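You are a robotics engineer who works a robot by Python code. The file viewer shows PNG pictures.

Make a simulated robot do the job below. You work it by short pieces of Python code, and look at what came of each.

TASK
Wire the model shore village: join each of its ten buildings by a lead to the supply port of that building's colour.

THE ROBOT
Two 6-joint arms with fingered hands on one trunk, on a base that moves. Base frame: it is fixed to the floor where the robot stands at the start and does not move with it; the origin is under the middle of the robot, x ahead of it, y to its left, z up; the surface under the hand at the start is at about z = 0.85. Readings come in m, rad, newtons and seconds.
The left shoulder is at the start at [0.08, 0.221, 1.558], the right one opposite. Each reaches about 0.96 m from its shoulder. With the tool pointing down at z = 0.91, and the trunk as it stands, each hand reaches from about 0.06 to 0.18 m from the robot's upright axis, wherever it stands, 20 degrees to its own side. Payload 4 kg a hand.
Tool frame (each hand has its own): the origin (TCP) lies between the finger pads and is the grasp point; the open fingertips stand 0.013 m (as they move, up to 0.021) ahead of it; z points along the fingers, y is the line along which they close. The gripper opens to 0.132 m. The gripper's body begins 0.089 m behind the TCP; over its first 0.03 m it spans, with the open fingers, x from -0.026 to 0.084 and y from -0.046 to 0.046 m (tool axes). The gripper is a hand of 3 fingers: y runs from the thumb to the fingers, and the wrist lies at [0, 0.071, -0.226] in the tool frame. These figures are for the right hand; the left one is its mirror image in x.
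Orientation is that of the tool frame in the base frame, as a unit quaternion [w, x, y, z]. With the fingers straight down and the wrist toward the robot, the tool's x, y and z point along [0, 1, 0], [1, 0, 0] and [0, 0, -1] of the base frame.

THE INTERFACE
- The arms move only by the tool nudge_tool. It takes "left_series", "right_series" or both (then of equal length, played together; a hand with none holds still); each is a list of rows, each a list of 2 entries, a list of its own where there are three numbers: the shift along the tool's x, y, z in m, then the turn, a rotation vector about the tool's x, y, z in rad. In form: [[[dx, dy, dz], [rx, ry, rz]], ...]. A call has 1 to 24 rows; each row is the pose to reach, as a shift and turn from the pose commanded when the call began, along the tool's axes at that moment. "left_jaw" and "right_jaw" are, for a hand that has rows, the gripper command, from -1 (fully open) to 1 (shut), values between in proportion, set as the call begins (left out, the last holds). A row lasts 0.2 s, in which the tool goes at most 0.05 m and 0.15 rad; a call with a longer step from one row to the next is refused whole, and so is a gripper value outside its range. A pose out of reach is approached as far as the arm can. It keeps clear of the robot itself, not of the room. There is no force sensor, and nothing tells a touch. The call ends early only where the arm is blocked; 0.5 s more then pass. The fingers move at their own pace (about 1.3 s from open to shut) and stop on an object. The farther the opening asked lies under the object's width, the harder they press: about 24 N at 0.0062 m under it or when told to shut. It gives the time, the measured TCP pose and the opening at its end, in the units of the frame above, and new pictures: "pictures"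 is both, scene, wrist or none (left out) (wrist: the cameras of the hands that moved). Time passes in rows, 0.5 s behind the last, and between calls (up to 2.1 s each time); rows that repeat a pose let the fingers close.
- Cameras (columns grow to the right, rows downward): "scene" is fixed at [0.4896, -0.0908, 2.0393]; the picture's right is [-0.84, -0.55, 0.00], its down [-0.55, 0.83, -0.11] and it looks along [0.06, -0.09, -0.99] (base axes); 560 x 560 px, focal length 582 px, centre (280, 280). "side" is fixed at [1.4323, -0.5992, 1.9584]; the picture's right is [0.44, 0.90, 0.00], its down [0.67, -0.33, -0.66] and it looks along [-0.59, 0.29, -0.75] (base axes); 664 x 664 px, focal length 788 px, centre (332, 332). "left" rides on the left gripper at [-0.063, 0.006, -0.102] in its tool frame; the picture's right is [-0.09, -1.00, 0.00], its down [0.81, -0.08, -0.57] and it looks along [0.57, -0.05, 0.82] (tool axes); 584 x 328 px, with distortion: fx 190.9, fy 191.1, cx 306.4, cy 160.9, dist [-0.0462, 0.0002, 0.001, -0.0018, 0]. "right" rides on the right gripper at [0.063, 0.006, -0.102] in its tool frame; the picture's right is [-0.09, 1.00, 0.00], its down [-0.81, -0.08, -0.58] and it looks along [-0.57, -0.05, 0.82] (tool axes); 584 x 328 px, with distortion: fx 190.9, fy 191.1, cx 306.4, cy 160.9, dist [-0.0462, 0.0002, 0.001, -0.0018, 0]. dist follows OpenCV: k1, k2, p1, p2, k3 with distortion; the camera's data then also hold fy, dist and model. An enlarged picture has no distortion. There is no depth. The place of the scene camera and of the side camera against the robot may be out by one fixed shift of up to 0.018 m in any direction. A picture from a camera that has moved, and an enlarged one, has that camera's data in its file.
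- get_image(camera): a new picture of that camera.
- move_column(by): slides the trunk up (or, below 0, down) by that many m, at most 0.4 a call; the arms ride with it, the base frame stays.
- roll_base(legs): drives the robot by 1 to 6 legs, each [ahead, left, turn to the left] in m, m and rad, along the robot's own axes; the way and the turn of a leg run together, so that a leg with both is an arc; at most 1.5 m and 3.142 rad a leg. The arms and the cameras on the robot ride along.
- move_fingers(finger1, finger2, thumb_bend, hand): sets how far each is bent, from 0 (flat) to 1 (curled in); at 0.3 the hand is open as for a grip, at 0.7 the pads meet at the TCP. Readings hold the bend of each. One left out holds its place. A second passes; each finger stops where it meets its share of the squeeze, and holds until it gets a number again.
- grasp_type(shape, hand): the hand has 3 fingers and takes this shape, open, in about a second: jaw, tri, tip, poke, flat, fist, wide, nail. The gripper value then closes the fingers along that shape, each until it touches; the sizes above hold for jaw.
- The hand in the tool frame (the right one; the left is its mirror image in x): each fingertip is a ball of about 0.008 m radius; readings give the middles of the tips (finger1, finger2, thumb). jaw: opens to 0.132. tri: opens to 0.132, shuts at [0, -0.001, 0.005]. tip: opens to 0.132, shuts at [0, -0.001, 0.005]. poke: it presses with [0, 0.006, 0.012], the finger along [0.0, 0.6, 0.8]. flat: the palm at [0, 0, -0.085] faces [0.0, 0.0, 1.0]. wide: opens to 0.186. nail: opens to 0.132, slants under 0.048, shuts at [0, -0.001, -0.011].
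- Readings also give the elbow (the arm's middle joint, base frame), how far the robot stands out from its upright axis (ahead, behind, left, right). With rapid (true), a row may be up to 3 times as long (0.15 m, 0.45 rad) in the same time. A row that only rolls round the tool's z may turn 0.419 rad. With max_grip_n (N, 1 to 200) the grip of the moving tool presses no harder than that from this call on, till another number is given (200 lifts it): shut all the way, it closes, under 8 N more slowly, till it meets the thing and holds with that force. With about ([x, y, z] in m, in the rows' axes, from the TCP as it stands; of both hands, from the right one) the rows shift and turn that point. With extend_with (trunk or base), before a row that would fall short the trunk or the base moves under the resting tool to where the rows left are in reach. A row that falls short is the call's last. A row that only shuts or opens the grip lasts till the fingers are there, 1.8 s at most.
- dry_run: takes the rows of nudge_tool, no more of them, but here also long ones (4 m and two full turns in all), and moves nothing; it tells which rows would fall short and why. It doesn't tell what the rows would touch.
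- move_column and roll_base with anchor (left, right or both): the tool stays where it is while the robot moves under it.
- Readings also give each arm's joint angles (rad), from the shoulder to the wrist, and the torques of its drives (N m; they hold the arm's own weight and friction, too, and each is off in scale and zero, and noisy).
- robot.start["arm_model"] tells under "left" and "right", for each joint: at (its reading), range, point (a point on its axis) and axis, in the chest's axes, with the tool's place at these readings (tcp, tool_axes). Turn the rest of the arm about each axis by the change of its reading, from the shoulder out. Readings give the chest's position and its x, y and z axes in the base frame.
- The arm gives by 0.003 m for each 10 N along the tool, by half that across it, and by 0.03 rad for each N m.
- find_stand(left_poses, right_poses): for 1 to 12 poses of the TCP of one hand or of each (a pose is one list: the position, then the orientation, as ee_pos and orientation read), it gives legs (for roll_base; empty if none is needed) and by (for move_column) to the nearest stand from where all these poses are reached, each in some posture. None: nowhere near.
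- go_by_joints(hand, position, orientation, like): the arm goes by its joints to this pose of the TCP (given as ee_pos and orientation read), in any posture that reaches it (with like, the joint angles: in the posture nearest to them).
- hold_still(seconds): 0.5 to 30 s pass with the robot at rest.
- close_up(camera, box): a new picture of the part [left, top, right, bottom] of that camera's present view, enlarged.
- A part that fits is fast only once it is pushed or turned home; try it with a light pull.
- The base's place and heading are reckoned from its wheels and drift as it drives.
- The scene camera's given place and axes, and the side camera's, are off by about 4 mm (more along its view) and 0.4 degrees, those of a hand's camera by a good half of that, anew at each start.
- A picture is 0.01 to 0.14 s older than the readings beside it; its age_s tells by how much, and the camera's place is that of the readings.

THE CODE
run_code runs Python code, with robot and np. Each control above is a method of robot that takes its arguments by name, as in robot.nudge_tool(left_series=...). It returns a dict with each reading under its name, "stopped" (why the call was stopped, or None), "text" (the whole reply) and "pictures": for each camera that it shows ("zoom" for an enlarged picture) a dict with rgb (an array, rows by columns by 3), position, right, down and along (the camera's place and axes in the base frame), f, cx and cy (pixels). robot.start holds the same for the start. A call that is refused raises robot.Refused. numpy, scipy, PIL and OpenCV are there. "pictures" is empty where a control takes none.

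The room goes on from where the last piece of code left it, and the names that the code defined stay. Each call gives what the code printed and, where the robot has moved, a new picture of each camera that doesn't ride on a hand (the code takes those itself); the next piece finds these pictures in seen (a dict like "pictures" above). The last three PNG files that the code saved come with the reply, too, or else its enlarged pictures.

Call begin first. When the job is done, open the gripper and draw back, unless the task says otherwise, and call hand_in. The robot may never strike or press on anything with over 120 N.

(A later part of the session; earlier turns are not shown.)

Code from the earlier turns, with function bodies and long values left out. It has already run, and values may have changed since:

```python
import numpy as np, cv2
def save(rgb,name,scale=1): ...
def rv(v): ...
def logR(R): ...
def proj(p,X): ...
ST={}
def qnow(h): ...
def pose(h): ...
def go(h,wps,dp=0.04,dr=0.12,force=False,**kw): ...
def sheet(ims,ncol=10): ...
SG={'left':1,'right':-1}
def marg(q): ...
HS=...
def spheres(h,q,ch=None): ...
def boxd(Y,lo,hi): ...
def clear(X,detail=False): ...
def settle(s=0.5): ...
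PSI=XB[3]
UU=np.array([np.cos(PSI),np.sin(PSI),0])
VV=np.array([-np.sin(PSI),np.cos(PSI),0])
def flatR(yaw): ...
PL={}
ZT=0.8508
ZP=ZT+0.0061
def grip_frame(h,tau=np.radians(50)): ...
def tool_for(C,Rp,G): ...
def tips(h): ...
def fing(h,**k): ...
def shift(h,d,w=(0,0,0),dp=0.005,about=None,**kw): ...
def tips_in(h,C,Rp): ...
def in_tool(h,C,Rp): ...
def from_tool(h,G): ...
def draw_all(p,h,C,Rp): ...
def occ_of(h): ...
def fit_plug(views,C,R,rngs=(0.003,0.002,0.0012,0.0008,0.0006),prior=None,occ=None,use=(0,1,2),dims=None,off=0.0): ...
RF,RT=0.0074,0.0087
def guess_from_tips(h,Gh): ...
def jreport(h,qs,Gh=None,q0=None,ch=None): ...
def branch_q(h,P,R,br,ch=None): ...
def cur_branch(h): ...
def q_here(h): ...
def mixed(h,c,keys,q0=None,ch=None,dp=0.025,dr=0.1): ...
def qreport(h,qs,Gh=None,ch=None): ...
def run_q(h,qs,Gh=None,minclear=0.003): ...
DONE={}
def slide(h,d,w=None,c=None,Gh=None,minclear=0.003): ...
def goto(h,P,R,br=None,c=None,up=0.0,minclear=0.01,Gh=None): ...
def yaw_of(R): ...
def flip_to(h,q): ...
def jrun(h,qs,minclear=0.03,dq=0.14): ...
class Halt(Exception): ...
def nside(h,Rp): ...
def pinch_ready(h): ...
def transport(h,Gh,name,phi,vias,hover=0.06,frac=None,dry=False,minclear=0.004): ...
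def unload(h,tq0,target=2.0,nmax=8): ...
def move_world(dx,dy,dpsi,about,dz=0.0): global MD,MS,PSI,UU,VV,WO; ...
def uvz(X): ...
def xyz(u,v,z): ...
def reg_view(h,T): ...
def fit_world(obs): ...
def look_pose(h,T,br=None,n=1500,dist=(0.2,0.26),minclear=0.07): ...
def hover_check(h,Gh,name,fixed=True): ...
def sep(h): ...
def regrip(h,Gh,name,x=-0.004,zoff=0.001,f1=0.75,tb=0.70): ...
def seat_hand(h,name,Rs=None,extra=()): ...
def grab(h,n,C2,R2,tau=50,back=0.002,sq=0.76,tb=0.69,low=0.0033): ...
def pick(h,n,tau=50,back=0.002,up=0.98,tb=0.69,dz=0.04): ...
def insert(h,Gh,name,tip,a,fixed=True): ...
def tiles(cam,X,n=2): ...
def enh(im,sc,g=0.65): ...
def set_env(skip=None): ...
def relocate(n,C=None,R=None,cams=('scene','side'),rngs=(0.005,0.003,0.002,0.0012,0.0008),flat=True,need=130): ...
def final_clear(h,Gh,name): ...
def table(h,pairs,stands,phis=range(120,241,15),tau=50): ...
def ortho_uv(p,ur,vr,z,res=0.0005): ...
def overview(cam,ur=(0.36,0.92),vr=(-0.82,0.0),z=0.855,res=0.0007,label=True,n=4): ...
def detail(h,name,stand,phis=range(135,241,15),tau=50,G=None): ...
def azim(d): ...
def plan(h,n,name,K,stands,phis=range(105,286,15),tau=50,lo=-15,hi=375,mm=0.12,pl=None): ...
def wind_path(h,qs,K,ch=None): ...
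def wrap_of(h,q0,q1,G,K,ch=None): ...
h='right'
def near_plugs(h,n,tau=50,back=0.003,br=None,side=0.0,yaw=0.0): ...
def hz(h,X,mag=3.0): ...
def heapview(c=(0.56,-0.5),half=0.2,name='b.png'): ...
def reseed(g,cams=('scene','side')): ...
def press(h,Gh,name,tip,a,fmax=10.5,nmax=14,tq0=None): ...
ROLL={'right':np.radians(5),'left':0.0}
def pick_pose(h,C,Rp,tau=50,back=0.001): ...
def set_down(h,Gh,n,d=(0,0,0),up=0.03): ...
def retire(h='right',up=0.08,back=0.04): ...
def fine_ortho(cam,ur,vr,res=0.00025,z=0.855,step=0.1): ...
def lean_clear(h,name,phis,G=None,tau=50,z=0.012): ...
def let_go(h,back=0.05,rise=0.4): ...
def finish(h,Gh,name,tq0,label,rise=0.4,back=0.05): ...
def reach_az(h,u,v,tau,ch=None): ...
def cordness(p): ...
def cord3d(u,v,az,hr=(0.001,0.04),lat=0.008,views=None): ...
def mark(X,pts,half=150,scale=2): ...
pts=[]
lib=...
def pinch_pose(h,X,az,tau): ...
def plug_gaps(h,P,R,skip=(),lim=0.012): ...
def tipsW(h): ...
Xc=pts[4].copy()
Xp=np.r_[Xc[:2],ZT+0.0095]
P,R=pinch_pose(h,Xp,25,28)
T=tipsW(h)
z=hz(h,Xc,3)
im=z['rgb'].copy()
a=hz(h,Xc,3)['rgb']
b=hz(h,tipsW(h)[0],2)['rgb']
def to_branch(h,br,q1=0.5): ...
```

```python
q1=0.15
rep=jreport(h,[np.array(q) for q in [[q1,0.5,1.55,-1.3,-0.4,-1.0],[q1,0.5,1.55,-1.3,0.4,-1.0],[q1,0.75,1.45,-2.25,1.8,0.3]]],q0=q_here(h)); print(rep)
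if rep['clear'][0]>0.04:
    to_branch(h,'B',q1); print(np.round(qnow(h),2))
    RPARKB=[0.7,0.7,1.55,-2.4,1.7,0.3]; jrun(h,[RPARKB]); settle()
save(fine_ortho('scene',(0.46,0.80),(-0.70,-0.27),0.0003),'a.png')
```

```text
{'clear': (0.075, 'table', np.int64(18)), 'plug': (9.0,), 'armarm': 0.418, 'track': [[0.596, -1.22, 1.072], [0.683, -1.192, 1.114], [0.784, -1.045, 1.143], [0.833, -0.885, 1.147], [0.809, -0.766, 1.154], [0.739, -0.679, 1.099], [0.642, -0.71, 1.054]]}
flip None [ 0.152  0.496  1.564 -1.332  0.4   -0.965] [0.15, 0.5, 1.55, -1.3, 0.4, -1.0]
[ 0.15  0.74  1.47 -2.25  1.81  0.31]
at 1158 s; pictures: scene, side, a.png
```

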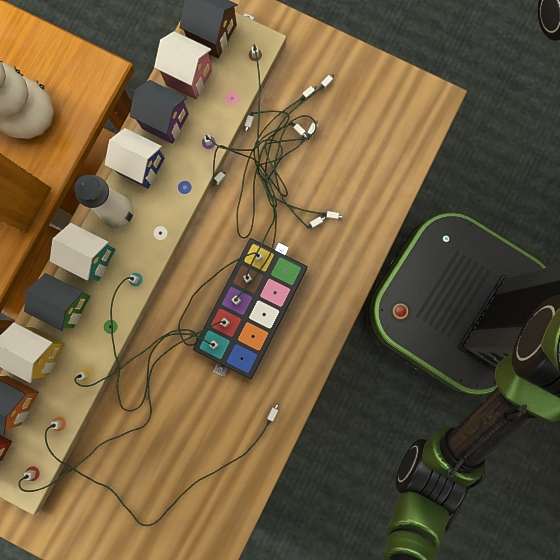

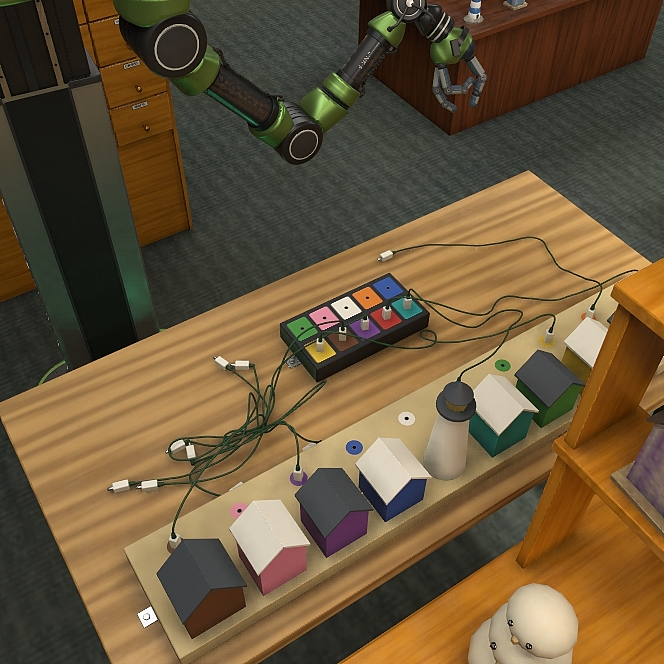

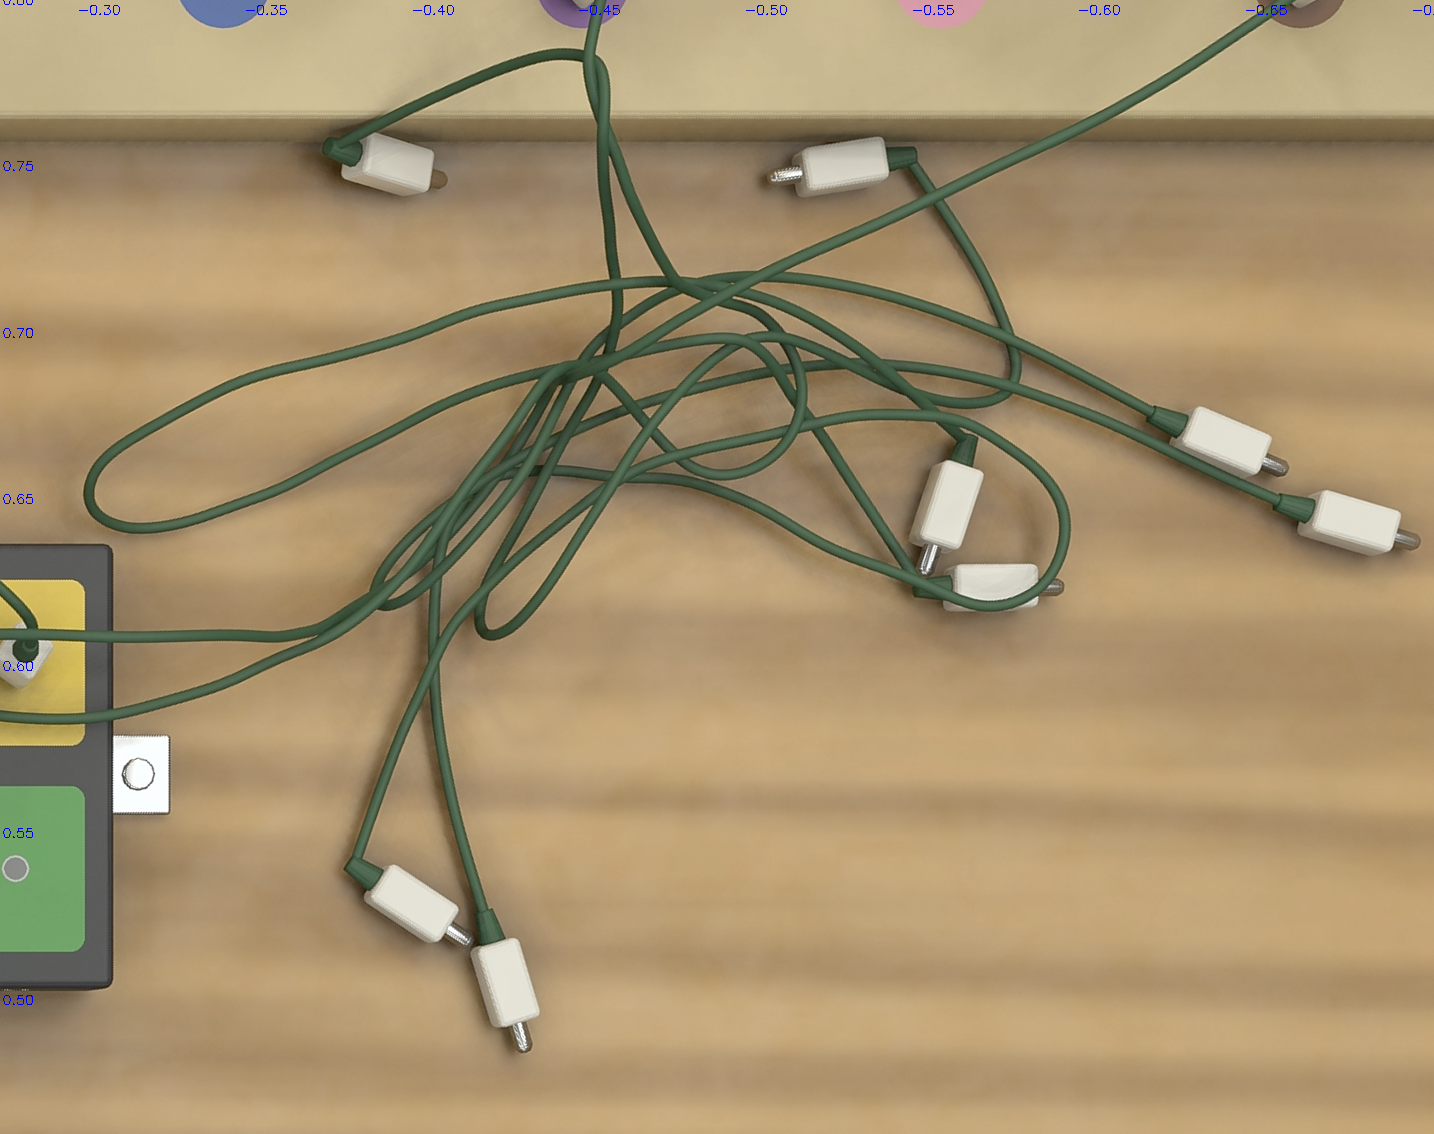

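```python
lib='''
def look_steep(h,C,Rp,rngs=(0.004,0.003,0.002,0.0012,0.0008)):
    z=hz(h,C,4); pr=lambda c,r: np.r_[r[2,0]/0.02,r[2,1]/0.02,(c[2]-ZP-0.0006)/0.0005]
    C2,R2,inf=fit_plug([z],C,Rp,rngs,prior=pr,occ=occ_of(h)); inf['z']=z
    return C2,R2,inf
def c_approach(h,n,tau,rev=False,f1=0.645,up=0.98,back=0.0,dyaw=0):
    pinch_ready(h); fing(h,finger1=f1); C,Rp=PL[n]; Rf=flatR(yaw_of(Rp)+np.pi*rev+np.radians(dyaw)); ns=nside(h,Rf)
    Pg,R=pick_pose(h,C,Rf,tau,back); G=grip_frame(h,np.radians(tau)); print('gaps',plug_gaps(h,Pg-0.002*ns,R,skip=(n,)))
    P=Pg-0.002*ns+[0,0,0.035]; goto(h,P,R,c=G[0],up=up,minclear=0.004); go(h,[(P-[0,0,0.019],R)],0.008); settle()
    C2,R2,inf=look_steep(h,C,Rp); print('approach: fit-map',np.round((C2-C)*1000,1),np.round(np.degrees(logR(R2@Rp.T)),1),inf['per'],'tips',np.round(tips_in(h,C2,R2)[[0,2]]*1000,1))
    if inf['inl']<35: save(draw_all(inf['z'],h,C2,R2),'a.png'); raise Halt('poor fit')
    return C2,R2,draw_all(inf['z'],h,C2,R2)
def c_grab(h,C2,R2,rev=False,back=0.0,low=0.0030,dz=0.03):
    Rg=flatR(yaw_of(R2)+np.pi*rev); ns=nside(h,Rg); T=tipsW(h); e=C2-back*Rg[:,0]-(T[0]+T[2])/2; e[2]=0
    lat=np.clip((C2-T[2])@ns-(0.006+RT+0.0008),-0.006,0.006); e=e-ns*(e@ns)+ns*lat
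    shift(h,e,dp=0.003); settle(); T=tipsW(h); shift(h,[0,0,ZP+0.0004+low-T[2,2]],dp=0.004); settle()
    C2,R2,inf=look_steep(h,C2,R2,(0.002,0.0012,0.0008)); print('  down',np.round(tips_in(h,C2,R2)[[0,2]]*1000,1),inf['per']); ims=[draw_all(inf['z'],h,C2,R2)]
    G0=in_tool(h,C2,R2); fing(h,finger1=0.76,thumb_bend=0.69); settle(); s0=sep(h)
    shift(h,[0,0,dz],dp=0.008); settle(); print('  sep',s0,sep(h))
    G0=guess_from_tips(h,G0); C,Rp=from_tool(h,G0); z=hz(h,C,4); C0=C.copy()
    C,Rp,inf=fit_plug([z],C,Rp,(0.003,0.002,0.0012,0.0008),occ=occ_of(h),prior=lambda c,r:[(c[2]-C0[2])/0.001]); print('  held',np.round(tips_in(h,C,Rp)[[0,2]]*1000,1),inf['per'],'axis',np.round(Rp[:,0],2))
    ims.append(draw_all(z,h,C,Rp)); return in_tool(h,C,Rp),ims
def c_move(h,Gh,u,v,yaw,z=0.035,vias=(),dry=False):
    Rf=flatR(np.radians(yaw)+PSI); X=xyz(u,v,ZP+z); q=branch_q(h,*tool_for(X,Rf,Gh),cur_branch(h)); ql=branch_q(h,*tool_for(xyz(u,v,ZP),Rf,Gh),cur_branch(h))
    if q is None or ql is None or min(marg(q),marg(ql))<0.05: raise RuntimeError(f'bad goal {q} {ql}')
    w0=q_here(h)[3:]; pts=[xyz(*p) for p in vias]+[X]; qs,ok=mixed(h,Gh[0],[(p,w0+(q[3:]-w0)*(k+1)/len(pts)) for k,p in enumerate(pts)],dp=0.015)
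    print('carry',ok,qreport(h,qs,Gh),np.round(q,2))
    if not dry and ok: run_q(h,qs,Gh); settle()
def c_put(h,Gh,n,up=0.03,f1=0.62):
    C,Rp=from_tool(h,Gh); shift(h,[0,0,ZP+0.005-C[2]],dp=0.008); settle()
    C,Rp=from_tool(h,Gh); T=tipsW(h); dz=max(ZP+0.0006-C[2],ZT+0.0087-T[[0,2],2].min())
    shift(h,[0,0,dz],dp=0.003); settle(); C,Rp=from_tool(h,Gh)
    fing(h,finger1=f1,thumb_bend=0.65); shift(h,[0,0,up],dp=0.008); settle()
    C2,R2,inf=look_steep(h,np.r_[C[:2],ZP],flatR(yaw_of(Rp)),(0.005,0.004,0.003,0.002,0.0012,0.0008))
    PL[n]=(np.r_[C2[:2],ZP],flatR(yaw_of(R2))); print('  put',n,np.round(uvz(C2),4),round(np.degrees(yaw_of(R2)-PSI),1),inf['per'])
    return draw_all(inf['z'],h,C2,R2)
'''
open('/workdir/lib51.py','w').write(lib); exec(lib)
im=reseed({'F1':(.529,-.393,-123),'F2':(.505,-.421,-163),'C1':(.648,-.553,162),'C2':(.624,-.566,-90)})
for tau in(-10,-20,-30):
    print(tau,np.round(branch_q(h,*pick_pose(h,*PL['F1'],tau,0),'B'),2),np.round(branch_q(h,*pick_pose(h,xyz(0.48,-0.54,ZP),flatR(np.radians(122)+PSI),tau,0),'B'),2))
```

```text
F1 uvz [ 0.529  -0.3927  0.8569] yaw(uv) -123.8 pitch,roll [-0.1 -2.4] {0: (151, 199), 1: (174, 203)}
F2 uvz [ 0.5053 -0.4209  0.8569] yaw(uv) -163.2 pitch,roll [ 0.6 -1. ] {0: (144, 199), 1: (168, 189)}
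C1 uvz [ 0.6478 -0.553   0.8571] yaw(uv) 161.6 pitch,roll [ 0.8 -2.7] {0: (143, 201), 1: (140, 171)}
C2 uvz [ 0.6237 -0.5662  0.8568] yaw(uv) -89.4 pitch,roll [ 0.1 -2.1] {0: (135, 176), 1: (115, 195)}
-10 [-0.58  0.44  1.55 -2.25  1.8  -1.37] [-0.76  0.03  2.11  2.65  1.42  0.39]
-20 [-0.54  0.34  1.65 -2.18  1.7  -1.48] [-0.86  0.03  2.06  2.44  1.4   0.42]
-30 [-0.51  0.25  1.71 -2.09  1.59 -1.61] [-0.95  0.03  1.99  2.24  1.39  0.45]
at 1158 s; pictures: 2672_zoom.png, 2673_zoom.png, 2674_zoom.png
```

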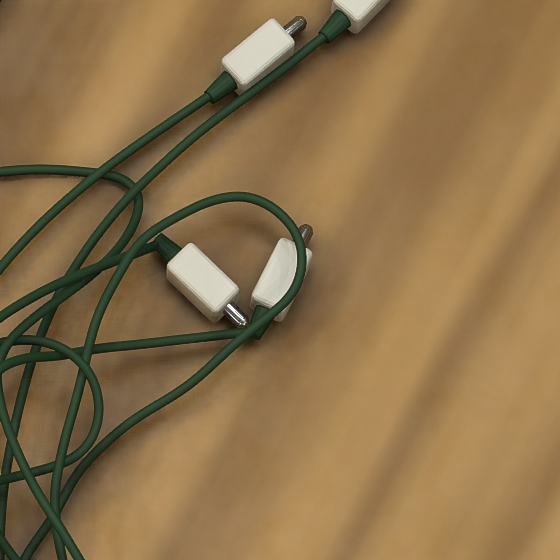

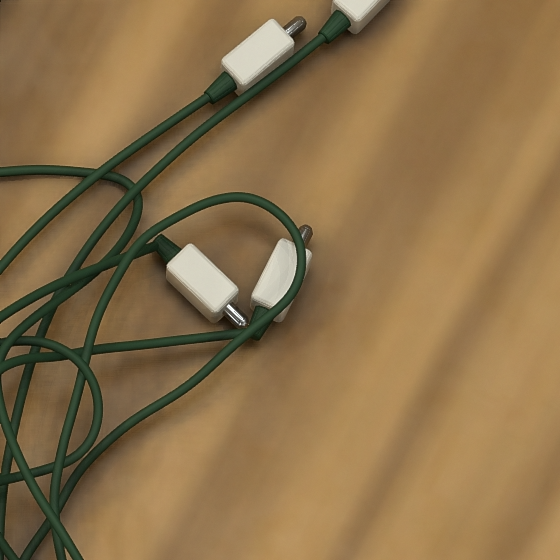

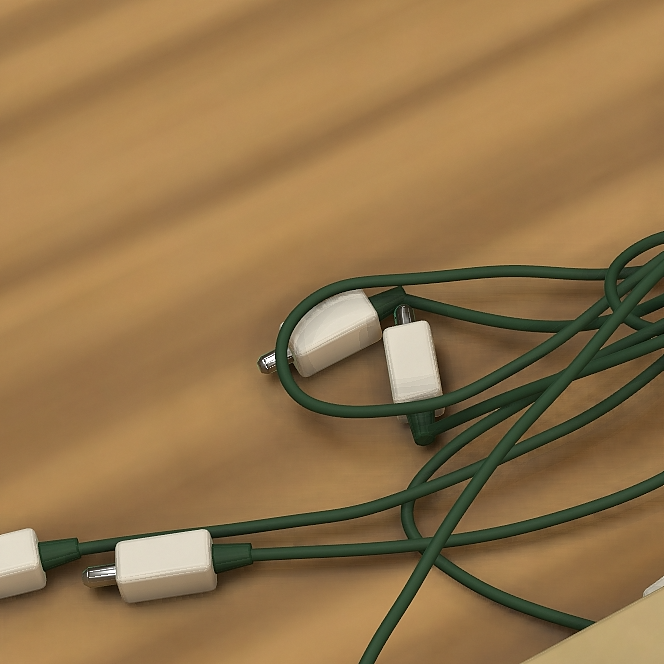

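```python
def az_ranges(h,u,v,tau,ch=None):
    out=[]
    for br in 'AB':
        segs=[];last=None
        for az in range(-90,300,5):
            q=branch_q(h,*pick_pose(h,xyz(u,v,ZP),flatR(np.radians(az)+PSI),tau,0),br,ch)
            ok=q is not None and marg(q)>0.1 and abs(q[4])>0.35 and clear(spheres(h,q,ch))[17:].min()>0.02
            if ok and last is not None and np.abs(q-last).max()<1: segs[-1][1]=az
            elif ok: segs.append([az,az])
            last=q if ok else None
        out.append(f'{br}{segs}')
    return ' '.join(out)
for hh in('right','left'):
  for tau in(47,25,0,-20):
    for u,v in[(0.52,-0.40),(0.45,-0.45),(0.47,-0.56),(0.62,-0.6)]: print(hh,tau,(u,v),az_ranges(hh,u,v,tau))
```

```text
right 47 (0.52, -0.4) A[[20, 140], [175, 195]] B[[20, 65], [115, 195]]
right 47 (0.45, -0.45) A[[25, 140], [185, 185]] B[[25, 65], [110, 185]]
right 47 (0.47, -0.56) A[[15, 125]] B[[15, 50], [95, 165]]
right 47 (0.62, -0.6) A[[-5, 115], [150, 170]] B[[-5, 40], [90, 170]]
right 25 (0.52, -0.4) A[[45, 140], [175, 215]] B[[45, 85], [150, 215]]
right 25 (0.45, -0.45) A[[55, 140], [175, 200]] B[[55, 85], [145, 200]]
right 25 (0.47, -0.56) A[[40, 125], [165, 180]] B[[40, 70], [135, 180]]
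right 25 (0.62, -0.6) A[[20, 115], [150, 195]] B[[20, 60], [125, 195]]
right 0 (0.52, -0.4) A[[70, 140], [170, 235]] B[[70, 125], [180, 235]]
right 0 (0.45, -0.45) A[[80, 140], [170, 225]] B[[80, 125], [180, 225]]
right 0 (0.47, -0.56) A[[70, 125], [155, 210]] B[[70, 110], [165, 210]]
right 0 (0.62, -0.6) A[[45, 115], [145, 210]] B[[45, 100], [155, 210]]
right -20 (0.52, -0.4) A[[75, 140], [170, 250]] B[[75, 150], [190, 250]]
right -20 (0.45, -0.45) A[[90, 140], [170, 245]] B[[90, 150], [190, 245]]
right -20 (0.47, -0.56) A[[80, 130], [160, 225]] B[[80, 140], [180, 225]]
right -20 (0.62, -0.6) A[[55, 120], [145, 225]] B[[55, 125], [170, 225]]
left 47 (0.52, -0.4) A[[-90, -5], [240, 295]] B[[-90, -85], [-35, -5], [215, 275]]
left 47 (0.45, -0.45) A[[-90, -15], [230, 295]] B[[-50, -15], [210, 265]]
left 47 (0.47, -0.56) A[[-90, -25], [215, 295]] B[[-60, -25], [185, 250]]
left 47 (0.62, -0.6) A[[-90, -10], [185, 190], [225, 295]] B[[-55, -10], [185, 250]]
left 25 (0.52, -0.4) A[[-90, -35], [195, 200], [245, 295]] B[[-55, -35], [195, 230]]
left 25 (0.45, -0.45) A[[-90, -45], [190, 190], [235, 295]] B[[-70, -45], [190, 225], [290, 295]]
left 25 (0.47, -0.56) A[[-90, -55], [170, 180], [220, 295]] B[[-80, -55], [170, 210], [280, 295]]
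left 25 (0.62, -0.6) A[[-90, -40], [140, 190], [225, 295]] B[[-75, -40], [140, 210], [285, 295]]
left 0 (0.52, -0.4) A[[-90, -65], [165, 210], [245, 295]] B[[-90, -65], [165, 195], [260, 295]]
left 0 (0.45, -0.45) A[[-90, -80], [155, 200], [235, 280]] B[[-90, -80], [155, 185], [250, 280]]
left 0 (0.47, -0.56) A[[-90, -85], [140, 190], [220, 275]] B[[-90, -85], [140, 175], [235, 275]]
left 0 (0.62, -0.6) A[[-90, -60], [125, 195], [225, 295]] B[[-90, -60], [125, 180], [245, 295]]
left -20 (0.52, -0.4) A[[-90, -75], [140, 210], [245, 285]] B[[-90, -75], [140, 185], [230, 285]]
left -20 (0.45, -0.45) A[[-90, -90], [135, 200], [230, 270]] B[[-90, -90], [135, 175], [215, 270]]
left -20 (0.47, -0.56) A[[120, 190], [220, 265]] B[[120, 160], [205, 265]]
left -20 (0.62, -0.6) A[[-90, -65], [115, 195], [225, 295]] B[[-90, -65], [115, 170], [215, 295]]
at 1158 s; pictures: none, as the robot has not moved
```

```python
C2,R2,im=c_approach(h,'F1',-12,up=1.0); save(im,'a.png',1.3)
```

```text
gaps {}
approach: fit-map [ 1.4 -0.9  1.4] [-3.4 -2.8  0.6] {0: (146, 170)} tips [[  1.8  17.   12.4]
 [ -0.9 -15.9  17.4]]
at 1171 s; pictures: scene, side, a.png
```

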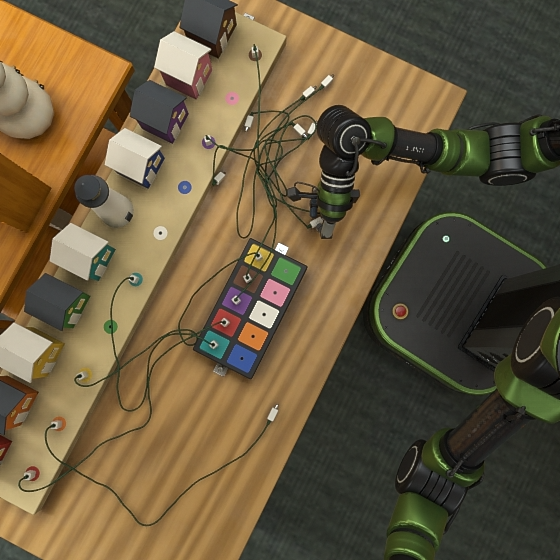

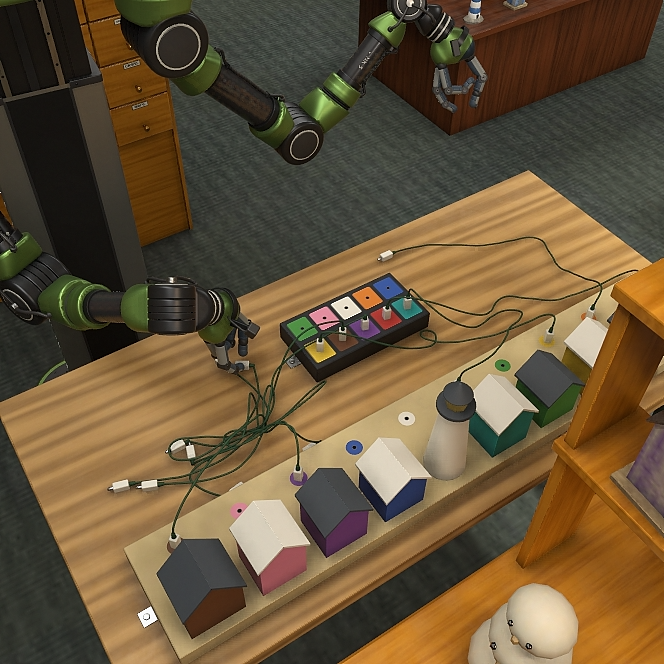

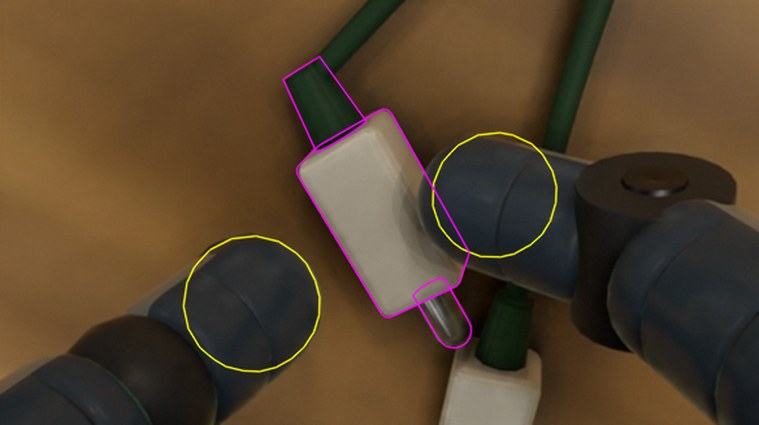

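```python
lib='''
def pick_pose(h,C,Rp,tau=50,back=0.001):
    G=grip_frame(h,np.radians(tau)); Rf=flatR(yaw_of(Rp)); ro=ROLL[h]*np.clip(tau/46,0,1)
    return tool_for(np.r_[C[:2],C[2]+0.0028-0.0125*ro]-back*Rf[:,0],Rf@rv([SG[h]*ro,0,0]),G)
'''
open('/workdir/lib52.py','w').write(lib); exec(lib)
T=tipsW(h); shift(h,[0,0,0],flatR(yaw_of(R2))[:,0]*np.radians(5),about=(T[0]+T[2])/2); settle(); print(np.round(uvz(tipsW(h)),4))
C2,R2,inf=look_steep(h,C2,R2)
Gh,ims=c_grab(h,C2,R2); save(np.hstack(ims),'a.png',1.2)
```

```text
[[ 0.5441 -0.404   0.8727]
 [ 0.4972 -0.3899  0.9192]
 [ 0.5178 -0.3835  0.8738]]
  down [[  2.4  17.8   0.8]
 [ -2.  -15.9   3. ]] {0: (154, 180)}
  sep 0.0247 0.0253
  held [[  0.8  11.8   1.5]
 [ -1.5 -13.4   3. ]] {0: (123, 153)} axis [-0.38 -0.92  0.02]
at 1179 s; pictures: scene, side, a.png
```

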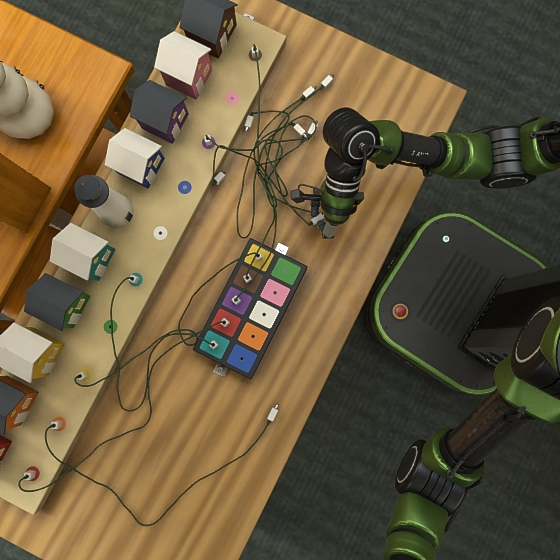

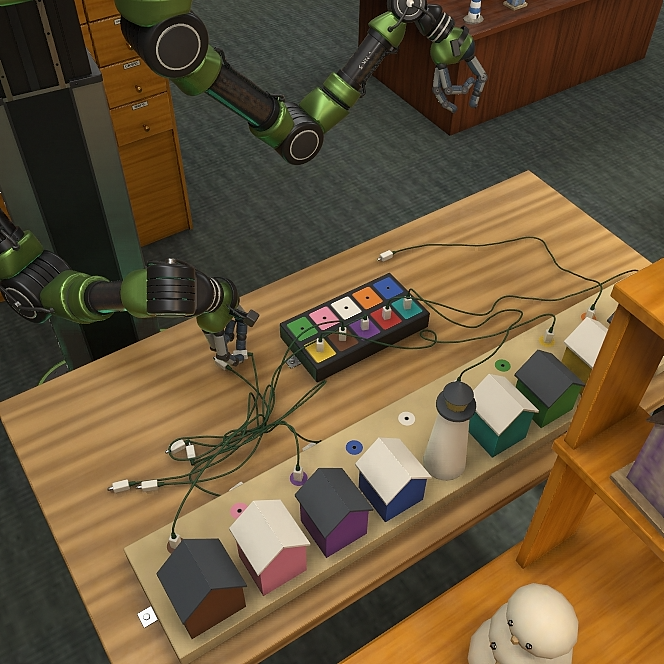

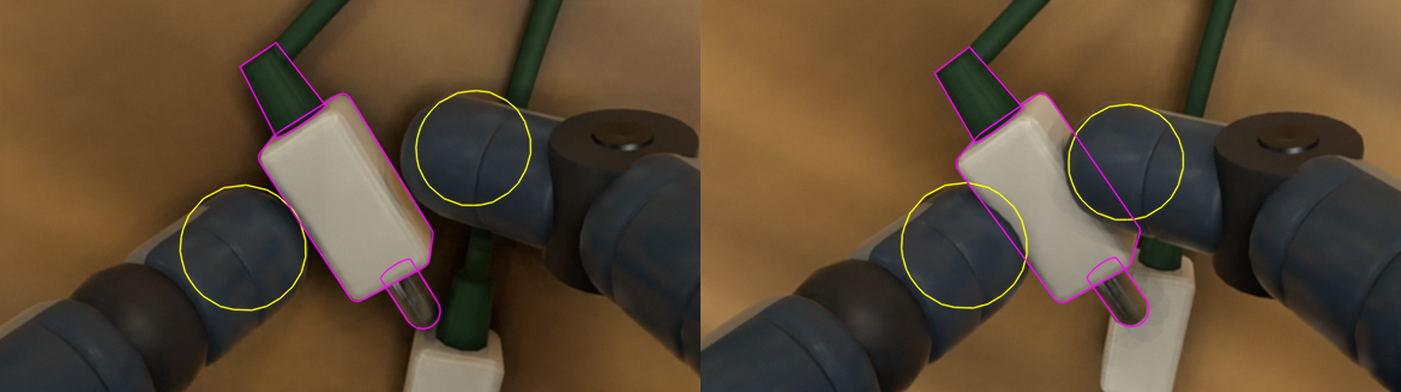

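```python
c_move(h,Gh,0.465,-0.555,183,vias=[(0.505,-0.45,0.895)])
im=c_put(h,Gh,'F1',up=0.04); save(im,'a.png'); heapview((0.58,-0.48),0.2)
```

```text
carry True {'n': 13, 'margin': 0.207, 'clear': (0.031, 'table', 5), 'plug': 0.0294, 'armarm': 0.34, 'minq5': 1.46} [-0.43 -0.05  2.31 -2.66  1.46 -0.65]
  put F1 [ 0.4656 -0.5571  0.8578] -142.3 {0: (44, 49)}
at 1190 s; pictures: scene, side, a.png, b.png
```

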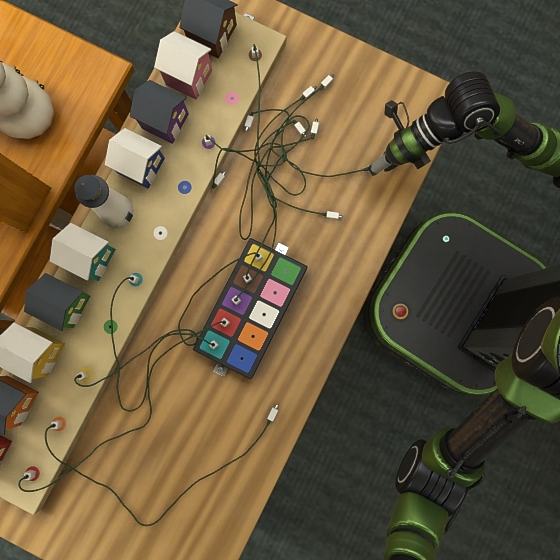

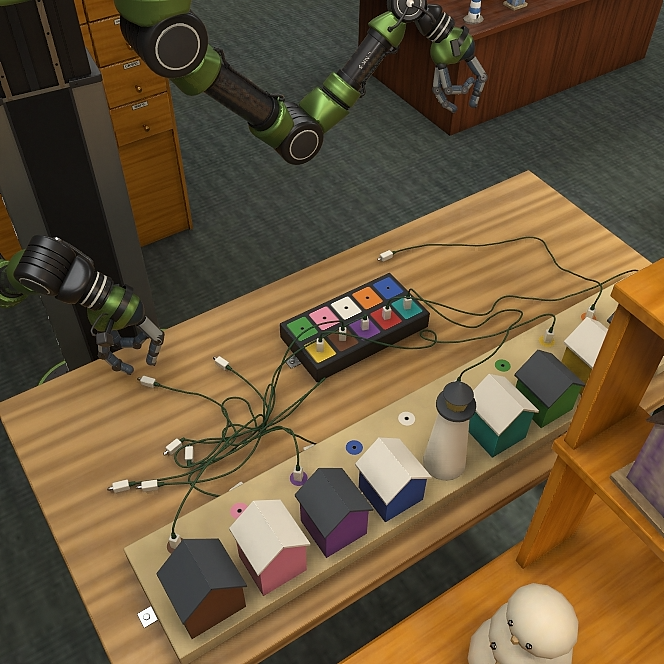

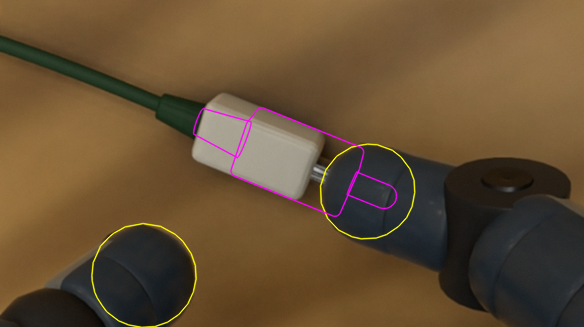

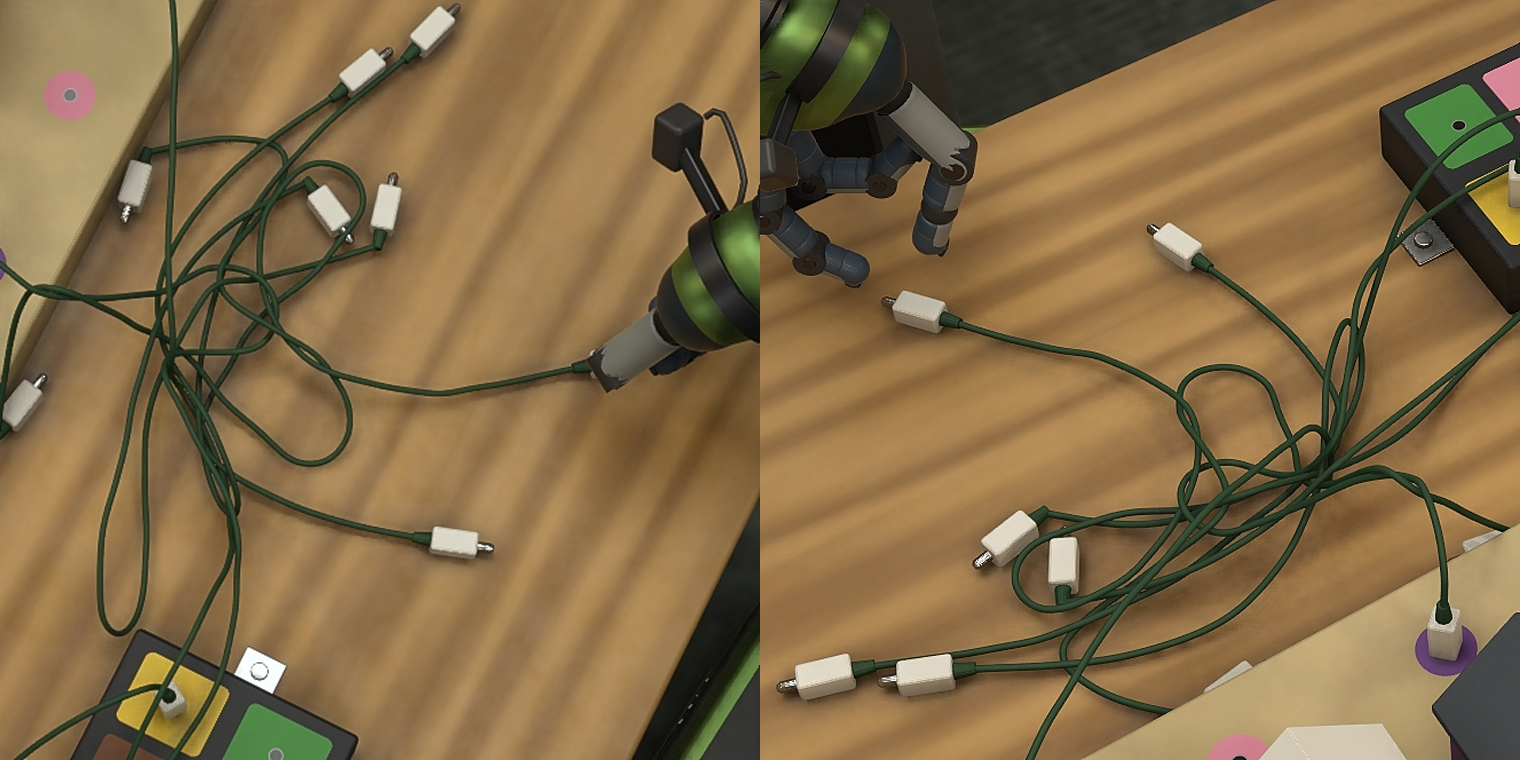

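```python
slide(h,[0,0,0.03]); relocate('F2')
C2,R2,im=c_approach(h,'F2',22,up=0.95); Gh,ims=c_grab(h,C2,R2)
c_move(h,Gh,0.445,-0.36,158,z=0.025); im2=c_put(h,Gh,'F2',up=0.04); save(sheet([im,ims[-1],im2],2),'a.png'); heapview((0.56,-0.44),0.2)
```

```text
F2 uvz [ 0.5054 -0.421   0.8569] yaw(uv) -161.7 pitch,roll [ 0.5 -1.3] {0: (154, 197), 1: (166, 190)}
gaps {}
approach: fit-map [1.  0.3 0.6] [-2.3 -0.7  0.2] {0: (166, 186)} tips [[  2.4  19.3  15.6]
 [  0.6 -13.5  17.3]]
  down [[  1.9  15.9   1.7]
 [ -2.  -15.5   4.6]] {0: (127, 159)}
  sep 0.0249 0.0245
  held [[ -0.1  12.4   1. ]
 [ -0.8 -11.9   4.1]] {0: (108, 135)} axis [-0.86 -0.5   0.01]
Traceback (most recent call last):
  File "code157", line 3, in <module>
    c_move(h,Gh,0.445,-0.36,158,z=0.025); im2=c_put(h,Gh,'F2',up=0.04); save(sheet([im,ims[-1],im2],2),'a.png'); heapview((0.56,-0.44),0.2)
    ~~~~~~^^^^^^^^^^^^^^^^^^^^^^^^^^^^^^
RuntimeError: bad goal [-0.7586  0.3233  1.8361 -2.8428  1.5113  0.2166] [-0.7587  0.2947  1.7981 -2.841   1.4476  0.1969]
at 1206 s; pictures: scene, side, 2720_zoom.png, 2725_zoom.png, 2730_zoom.png
```

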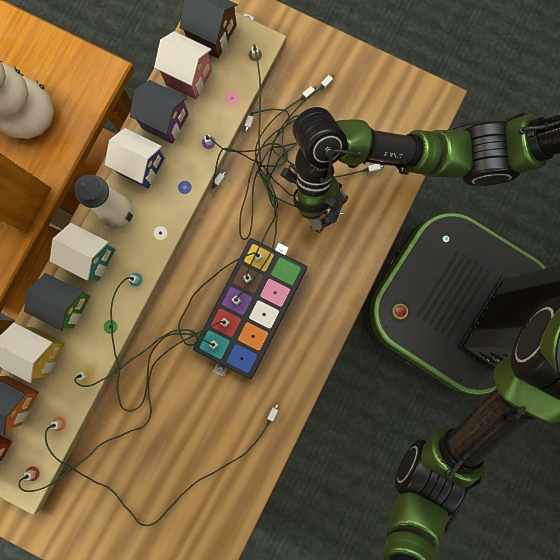

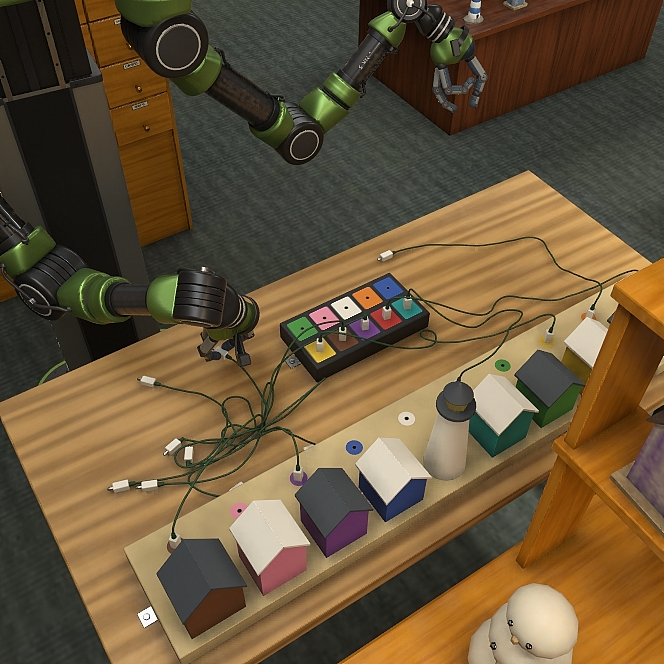

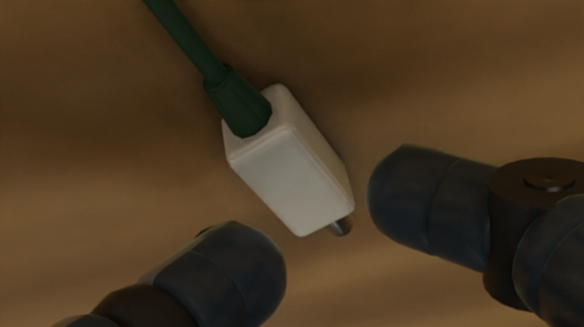

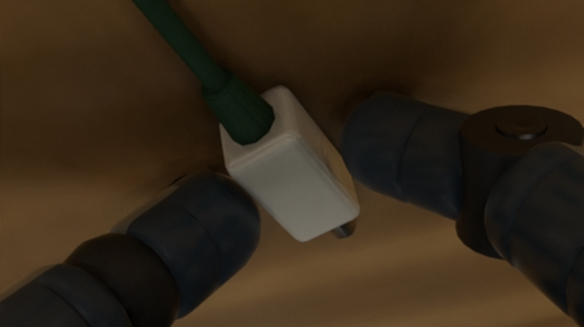

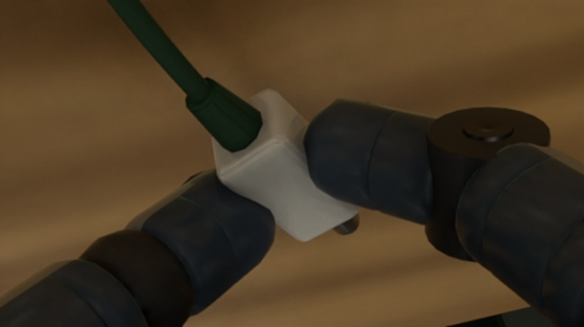

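```python
c_move(h,Gh,0.432,-0.365,168,z=0.025); c_move(h,Gh,0.445,-0.368,168,z=0.015)
im2=c_put(h,Gh,'F2',up=0.04); save(im2,'a.png'); heapview((0.56,-0.44),0.2)
K=xyz(0.64,-0.42,ZT); near_plugs(h,'F2',47); plan('right','F2','p_green',K,[None],phis=range(120,276,10),lo=-200,hi=200,tau=47)
```

```text
carry True {'n': 7, 'margin': 0.125, 'clear': (0.0245, 'table', 5), 'plug': 0.0221, 'armarm': 0.28, 'minq5': 1.56} [-0.75  0.33  1.83 -2.74  1.56  0.07]
carry True {'n': 2, 'margin': 0.134, 'clear': (0.0145, 'table', 5), 'plug': 0.0121, 'armarm': 0.288, 'minq5': 1.53} [-0.73  0.34  1.78 -2.72  1.53  0.04]
  put F2 [ 0.4443 -0.367   0.8585] 160.8 {0: (138, 170)}
F2 47 q [-0.59  0.44  1.44 -2.36  1.57  0.07] marg 0.44 near {} arm clear [0.022 0.055 0.093 0.114 0.085 0.078 0.101 0.113]
== right F2 p_green
    None  | B m0.44 210:121 220:126 230:131 240:137 250:142 260:149 270:155
at 1216 s; pictures: scene, side, a.png, b.png
```

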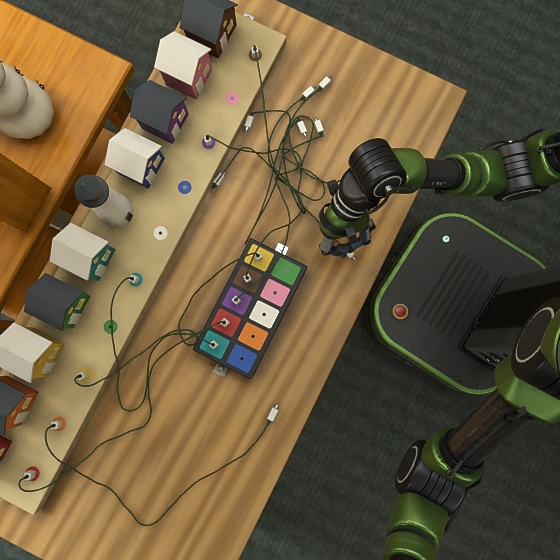

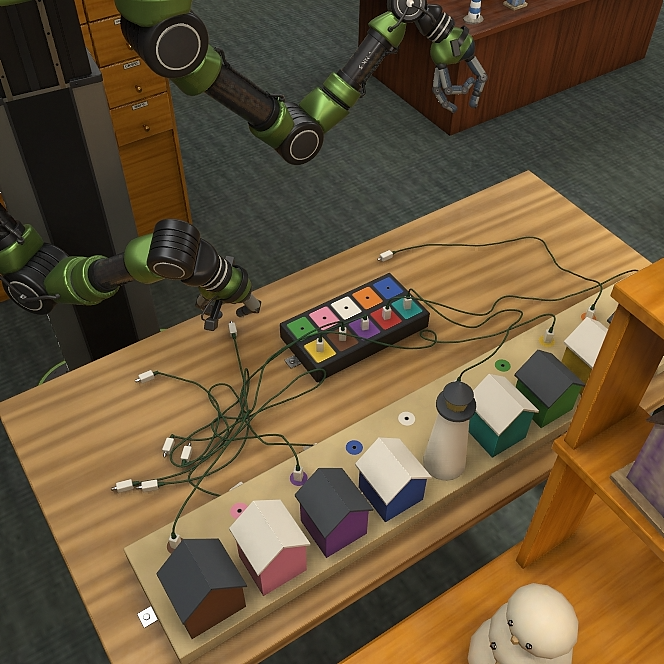

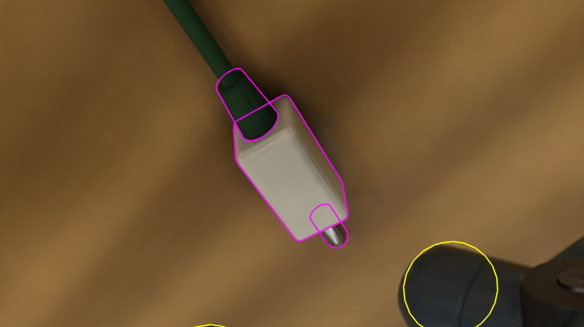

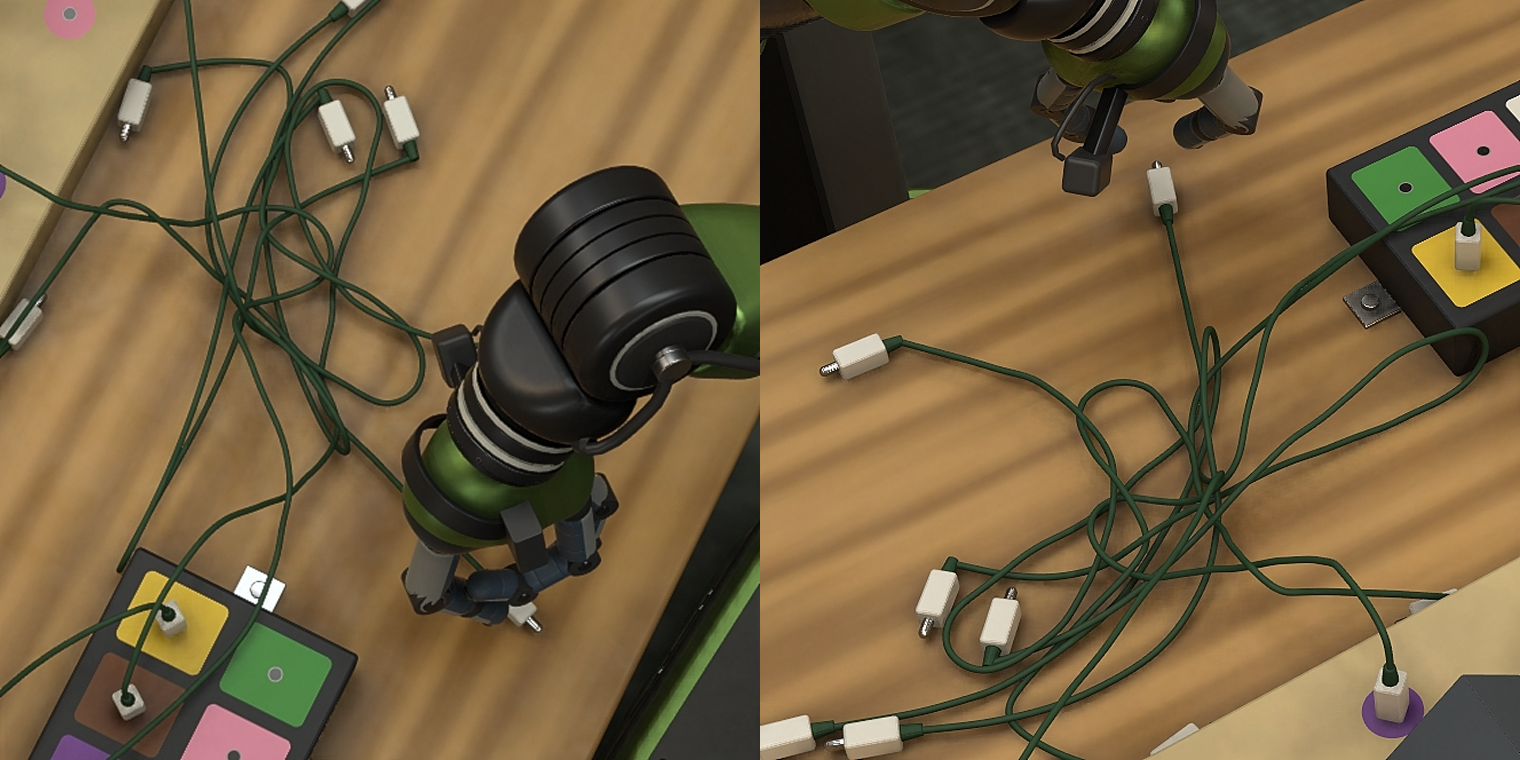

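```python
Gh=pick(h,'F2',tau=46,back=0.003,up=0.0,dz=0.05)
detail(h,'p_green',None,range(200,251,10),G=Gh)
qs=transport(h,Gh,'p_green',218,[(0.46,-0.35,0.95),(0.50,-0.29,0.962)],frac=[0.3,1.0],dry=True)
```

```text
approach: fit-map [-0.3  0.1 -0.2] [-0.2  0.9 -0.3] {0: (90, 106)} thumb [ -3.  -18.1  17. ]
  last step [-1.8 -1.1 -3.5] {0: (81, 102)}
  left over [ 1.6 -0.9 -1.1] {0: (93, 107)}
  closed [ 0.0115  0.01    0.0026  0.     -0.0112  0.0034] [0.7, 1.0, 0.67] 0.0241
inhand [ 4.9 -0.3  9.3] turn vs last [-2.7 -1.   6.7] tips [-4.4 12.7  3.3] [ -5.5 -11.3   4.4] {0: (59, 66)} O [0. 0. 0.] axis [-0.992  0.126  0.028]
  lifted [ 0.0115  0.01    0.0026  0.     -0.0112  0.0034] 0.0241
inhand [ 6.2 -0.2  7.2] turn vs last [-1.6  0.  -0.6] tips [-2.4 11.8  3. ] [ -3.3 -12.3   3.4] {0: (66, 74), 1: (80, 92)} O [-0.3 -0.4  0.2] axis [-0.99   0.136  0.028]
  200 | A [-0.94  0.2   1.78  0.31 -0.71  2.16] m0.78 | B [-0.94  0.2   1.78 -2.83  0.71 -0.98] m0.03 {}
  210 | A [-0.86  0.2   1.78  0.63 -0.82  1.86] m0.78 | B [-0.86  0.2   1.78 -2.51  0.82 -1.28] m0.35 {}
  220 | A [-0.78  0.22  1.75  0.87 -0.97  1.64] m0.82 | B [-0.78  0.22  1.75 -2.27  0.97 -1.51] m0.59 {}
  230 | A [-0.72  0.27  1.69  1.05 -1.15  1.47] m0.86 | B [-0.72  0.27  1.69 -2.09  1.15 -1.67] m0.77 {}
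  240 | A [-0.66  0.33  1.59  1.17 -1.33  1.34] m0.68 | B [-0.66  0.33  1.59 -1.97  1.33 -1.8 ] m0.68 {}
  250 | A [-0.62  0.41  1.47  1.26 -1.5   1.23] m0.51 | B [-0.62  0.41  1.47 -1.88  1.5  -1.91] m0.51 {}
transport True {'n': 25, 'margin': 0.372, 'clear': (0.0466, 'p_yellow', 5), 'plug': 0.0375, 'armarm': 0.25, 'minq5': 1.03} [-0.8   0.26  1.84 -2.37  1.03 -1.35]
at 1230 s; pictures: scene, side, a.png
```

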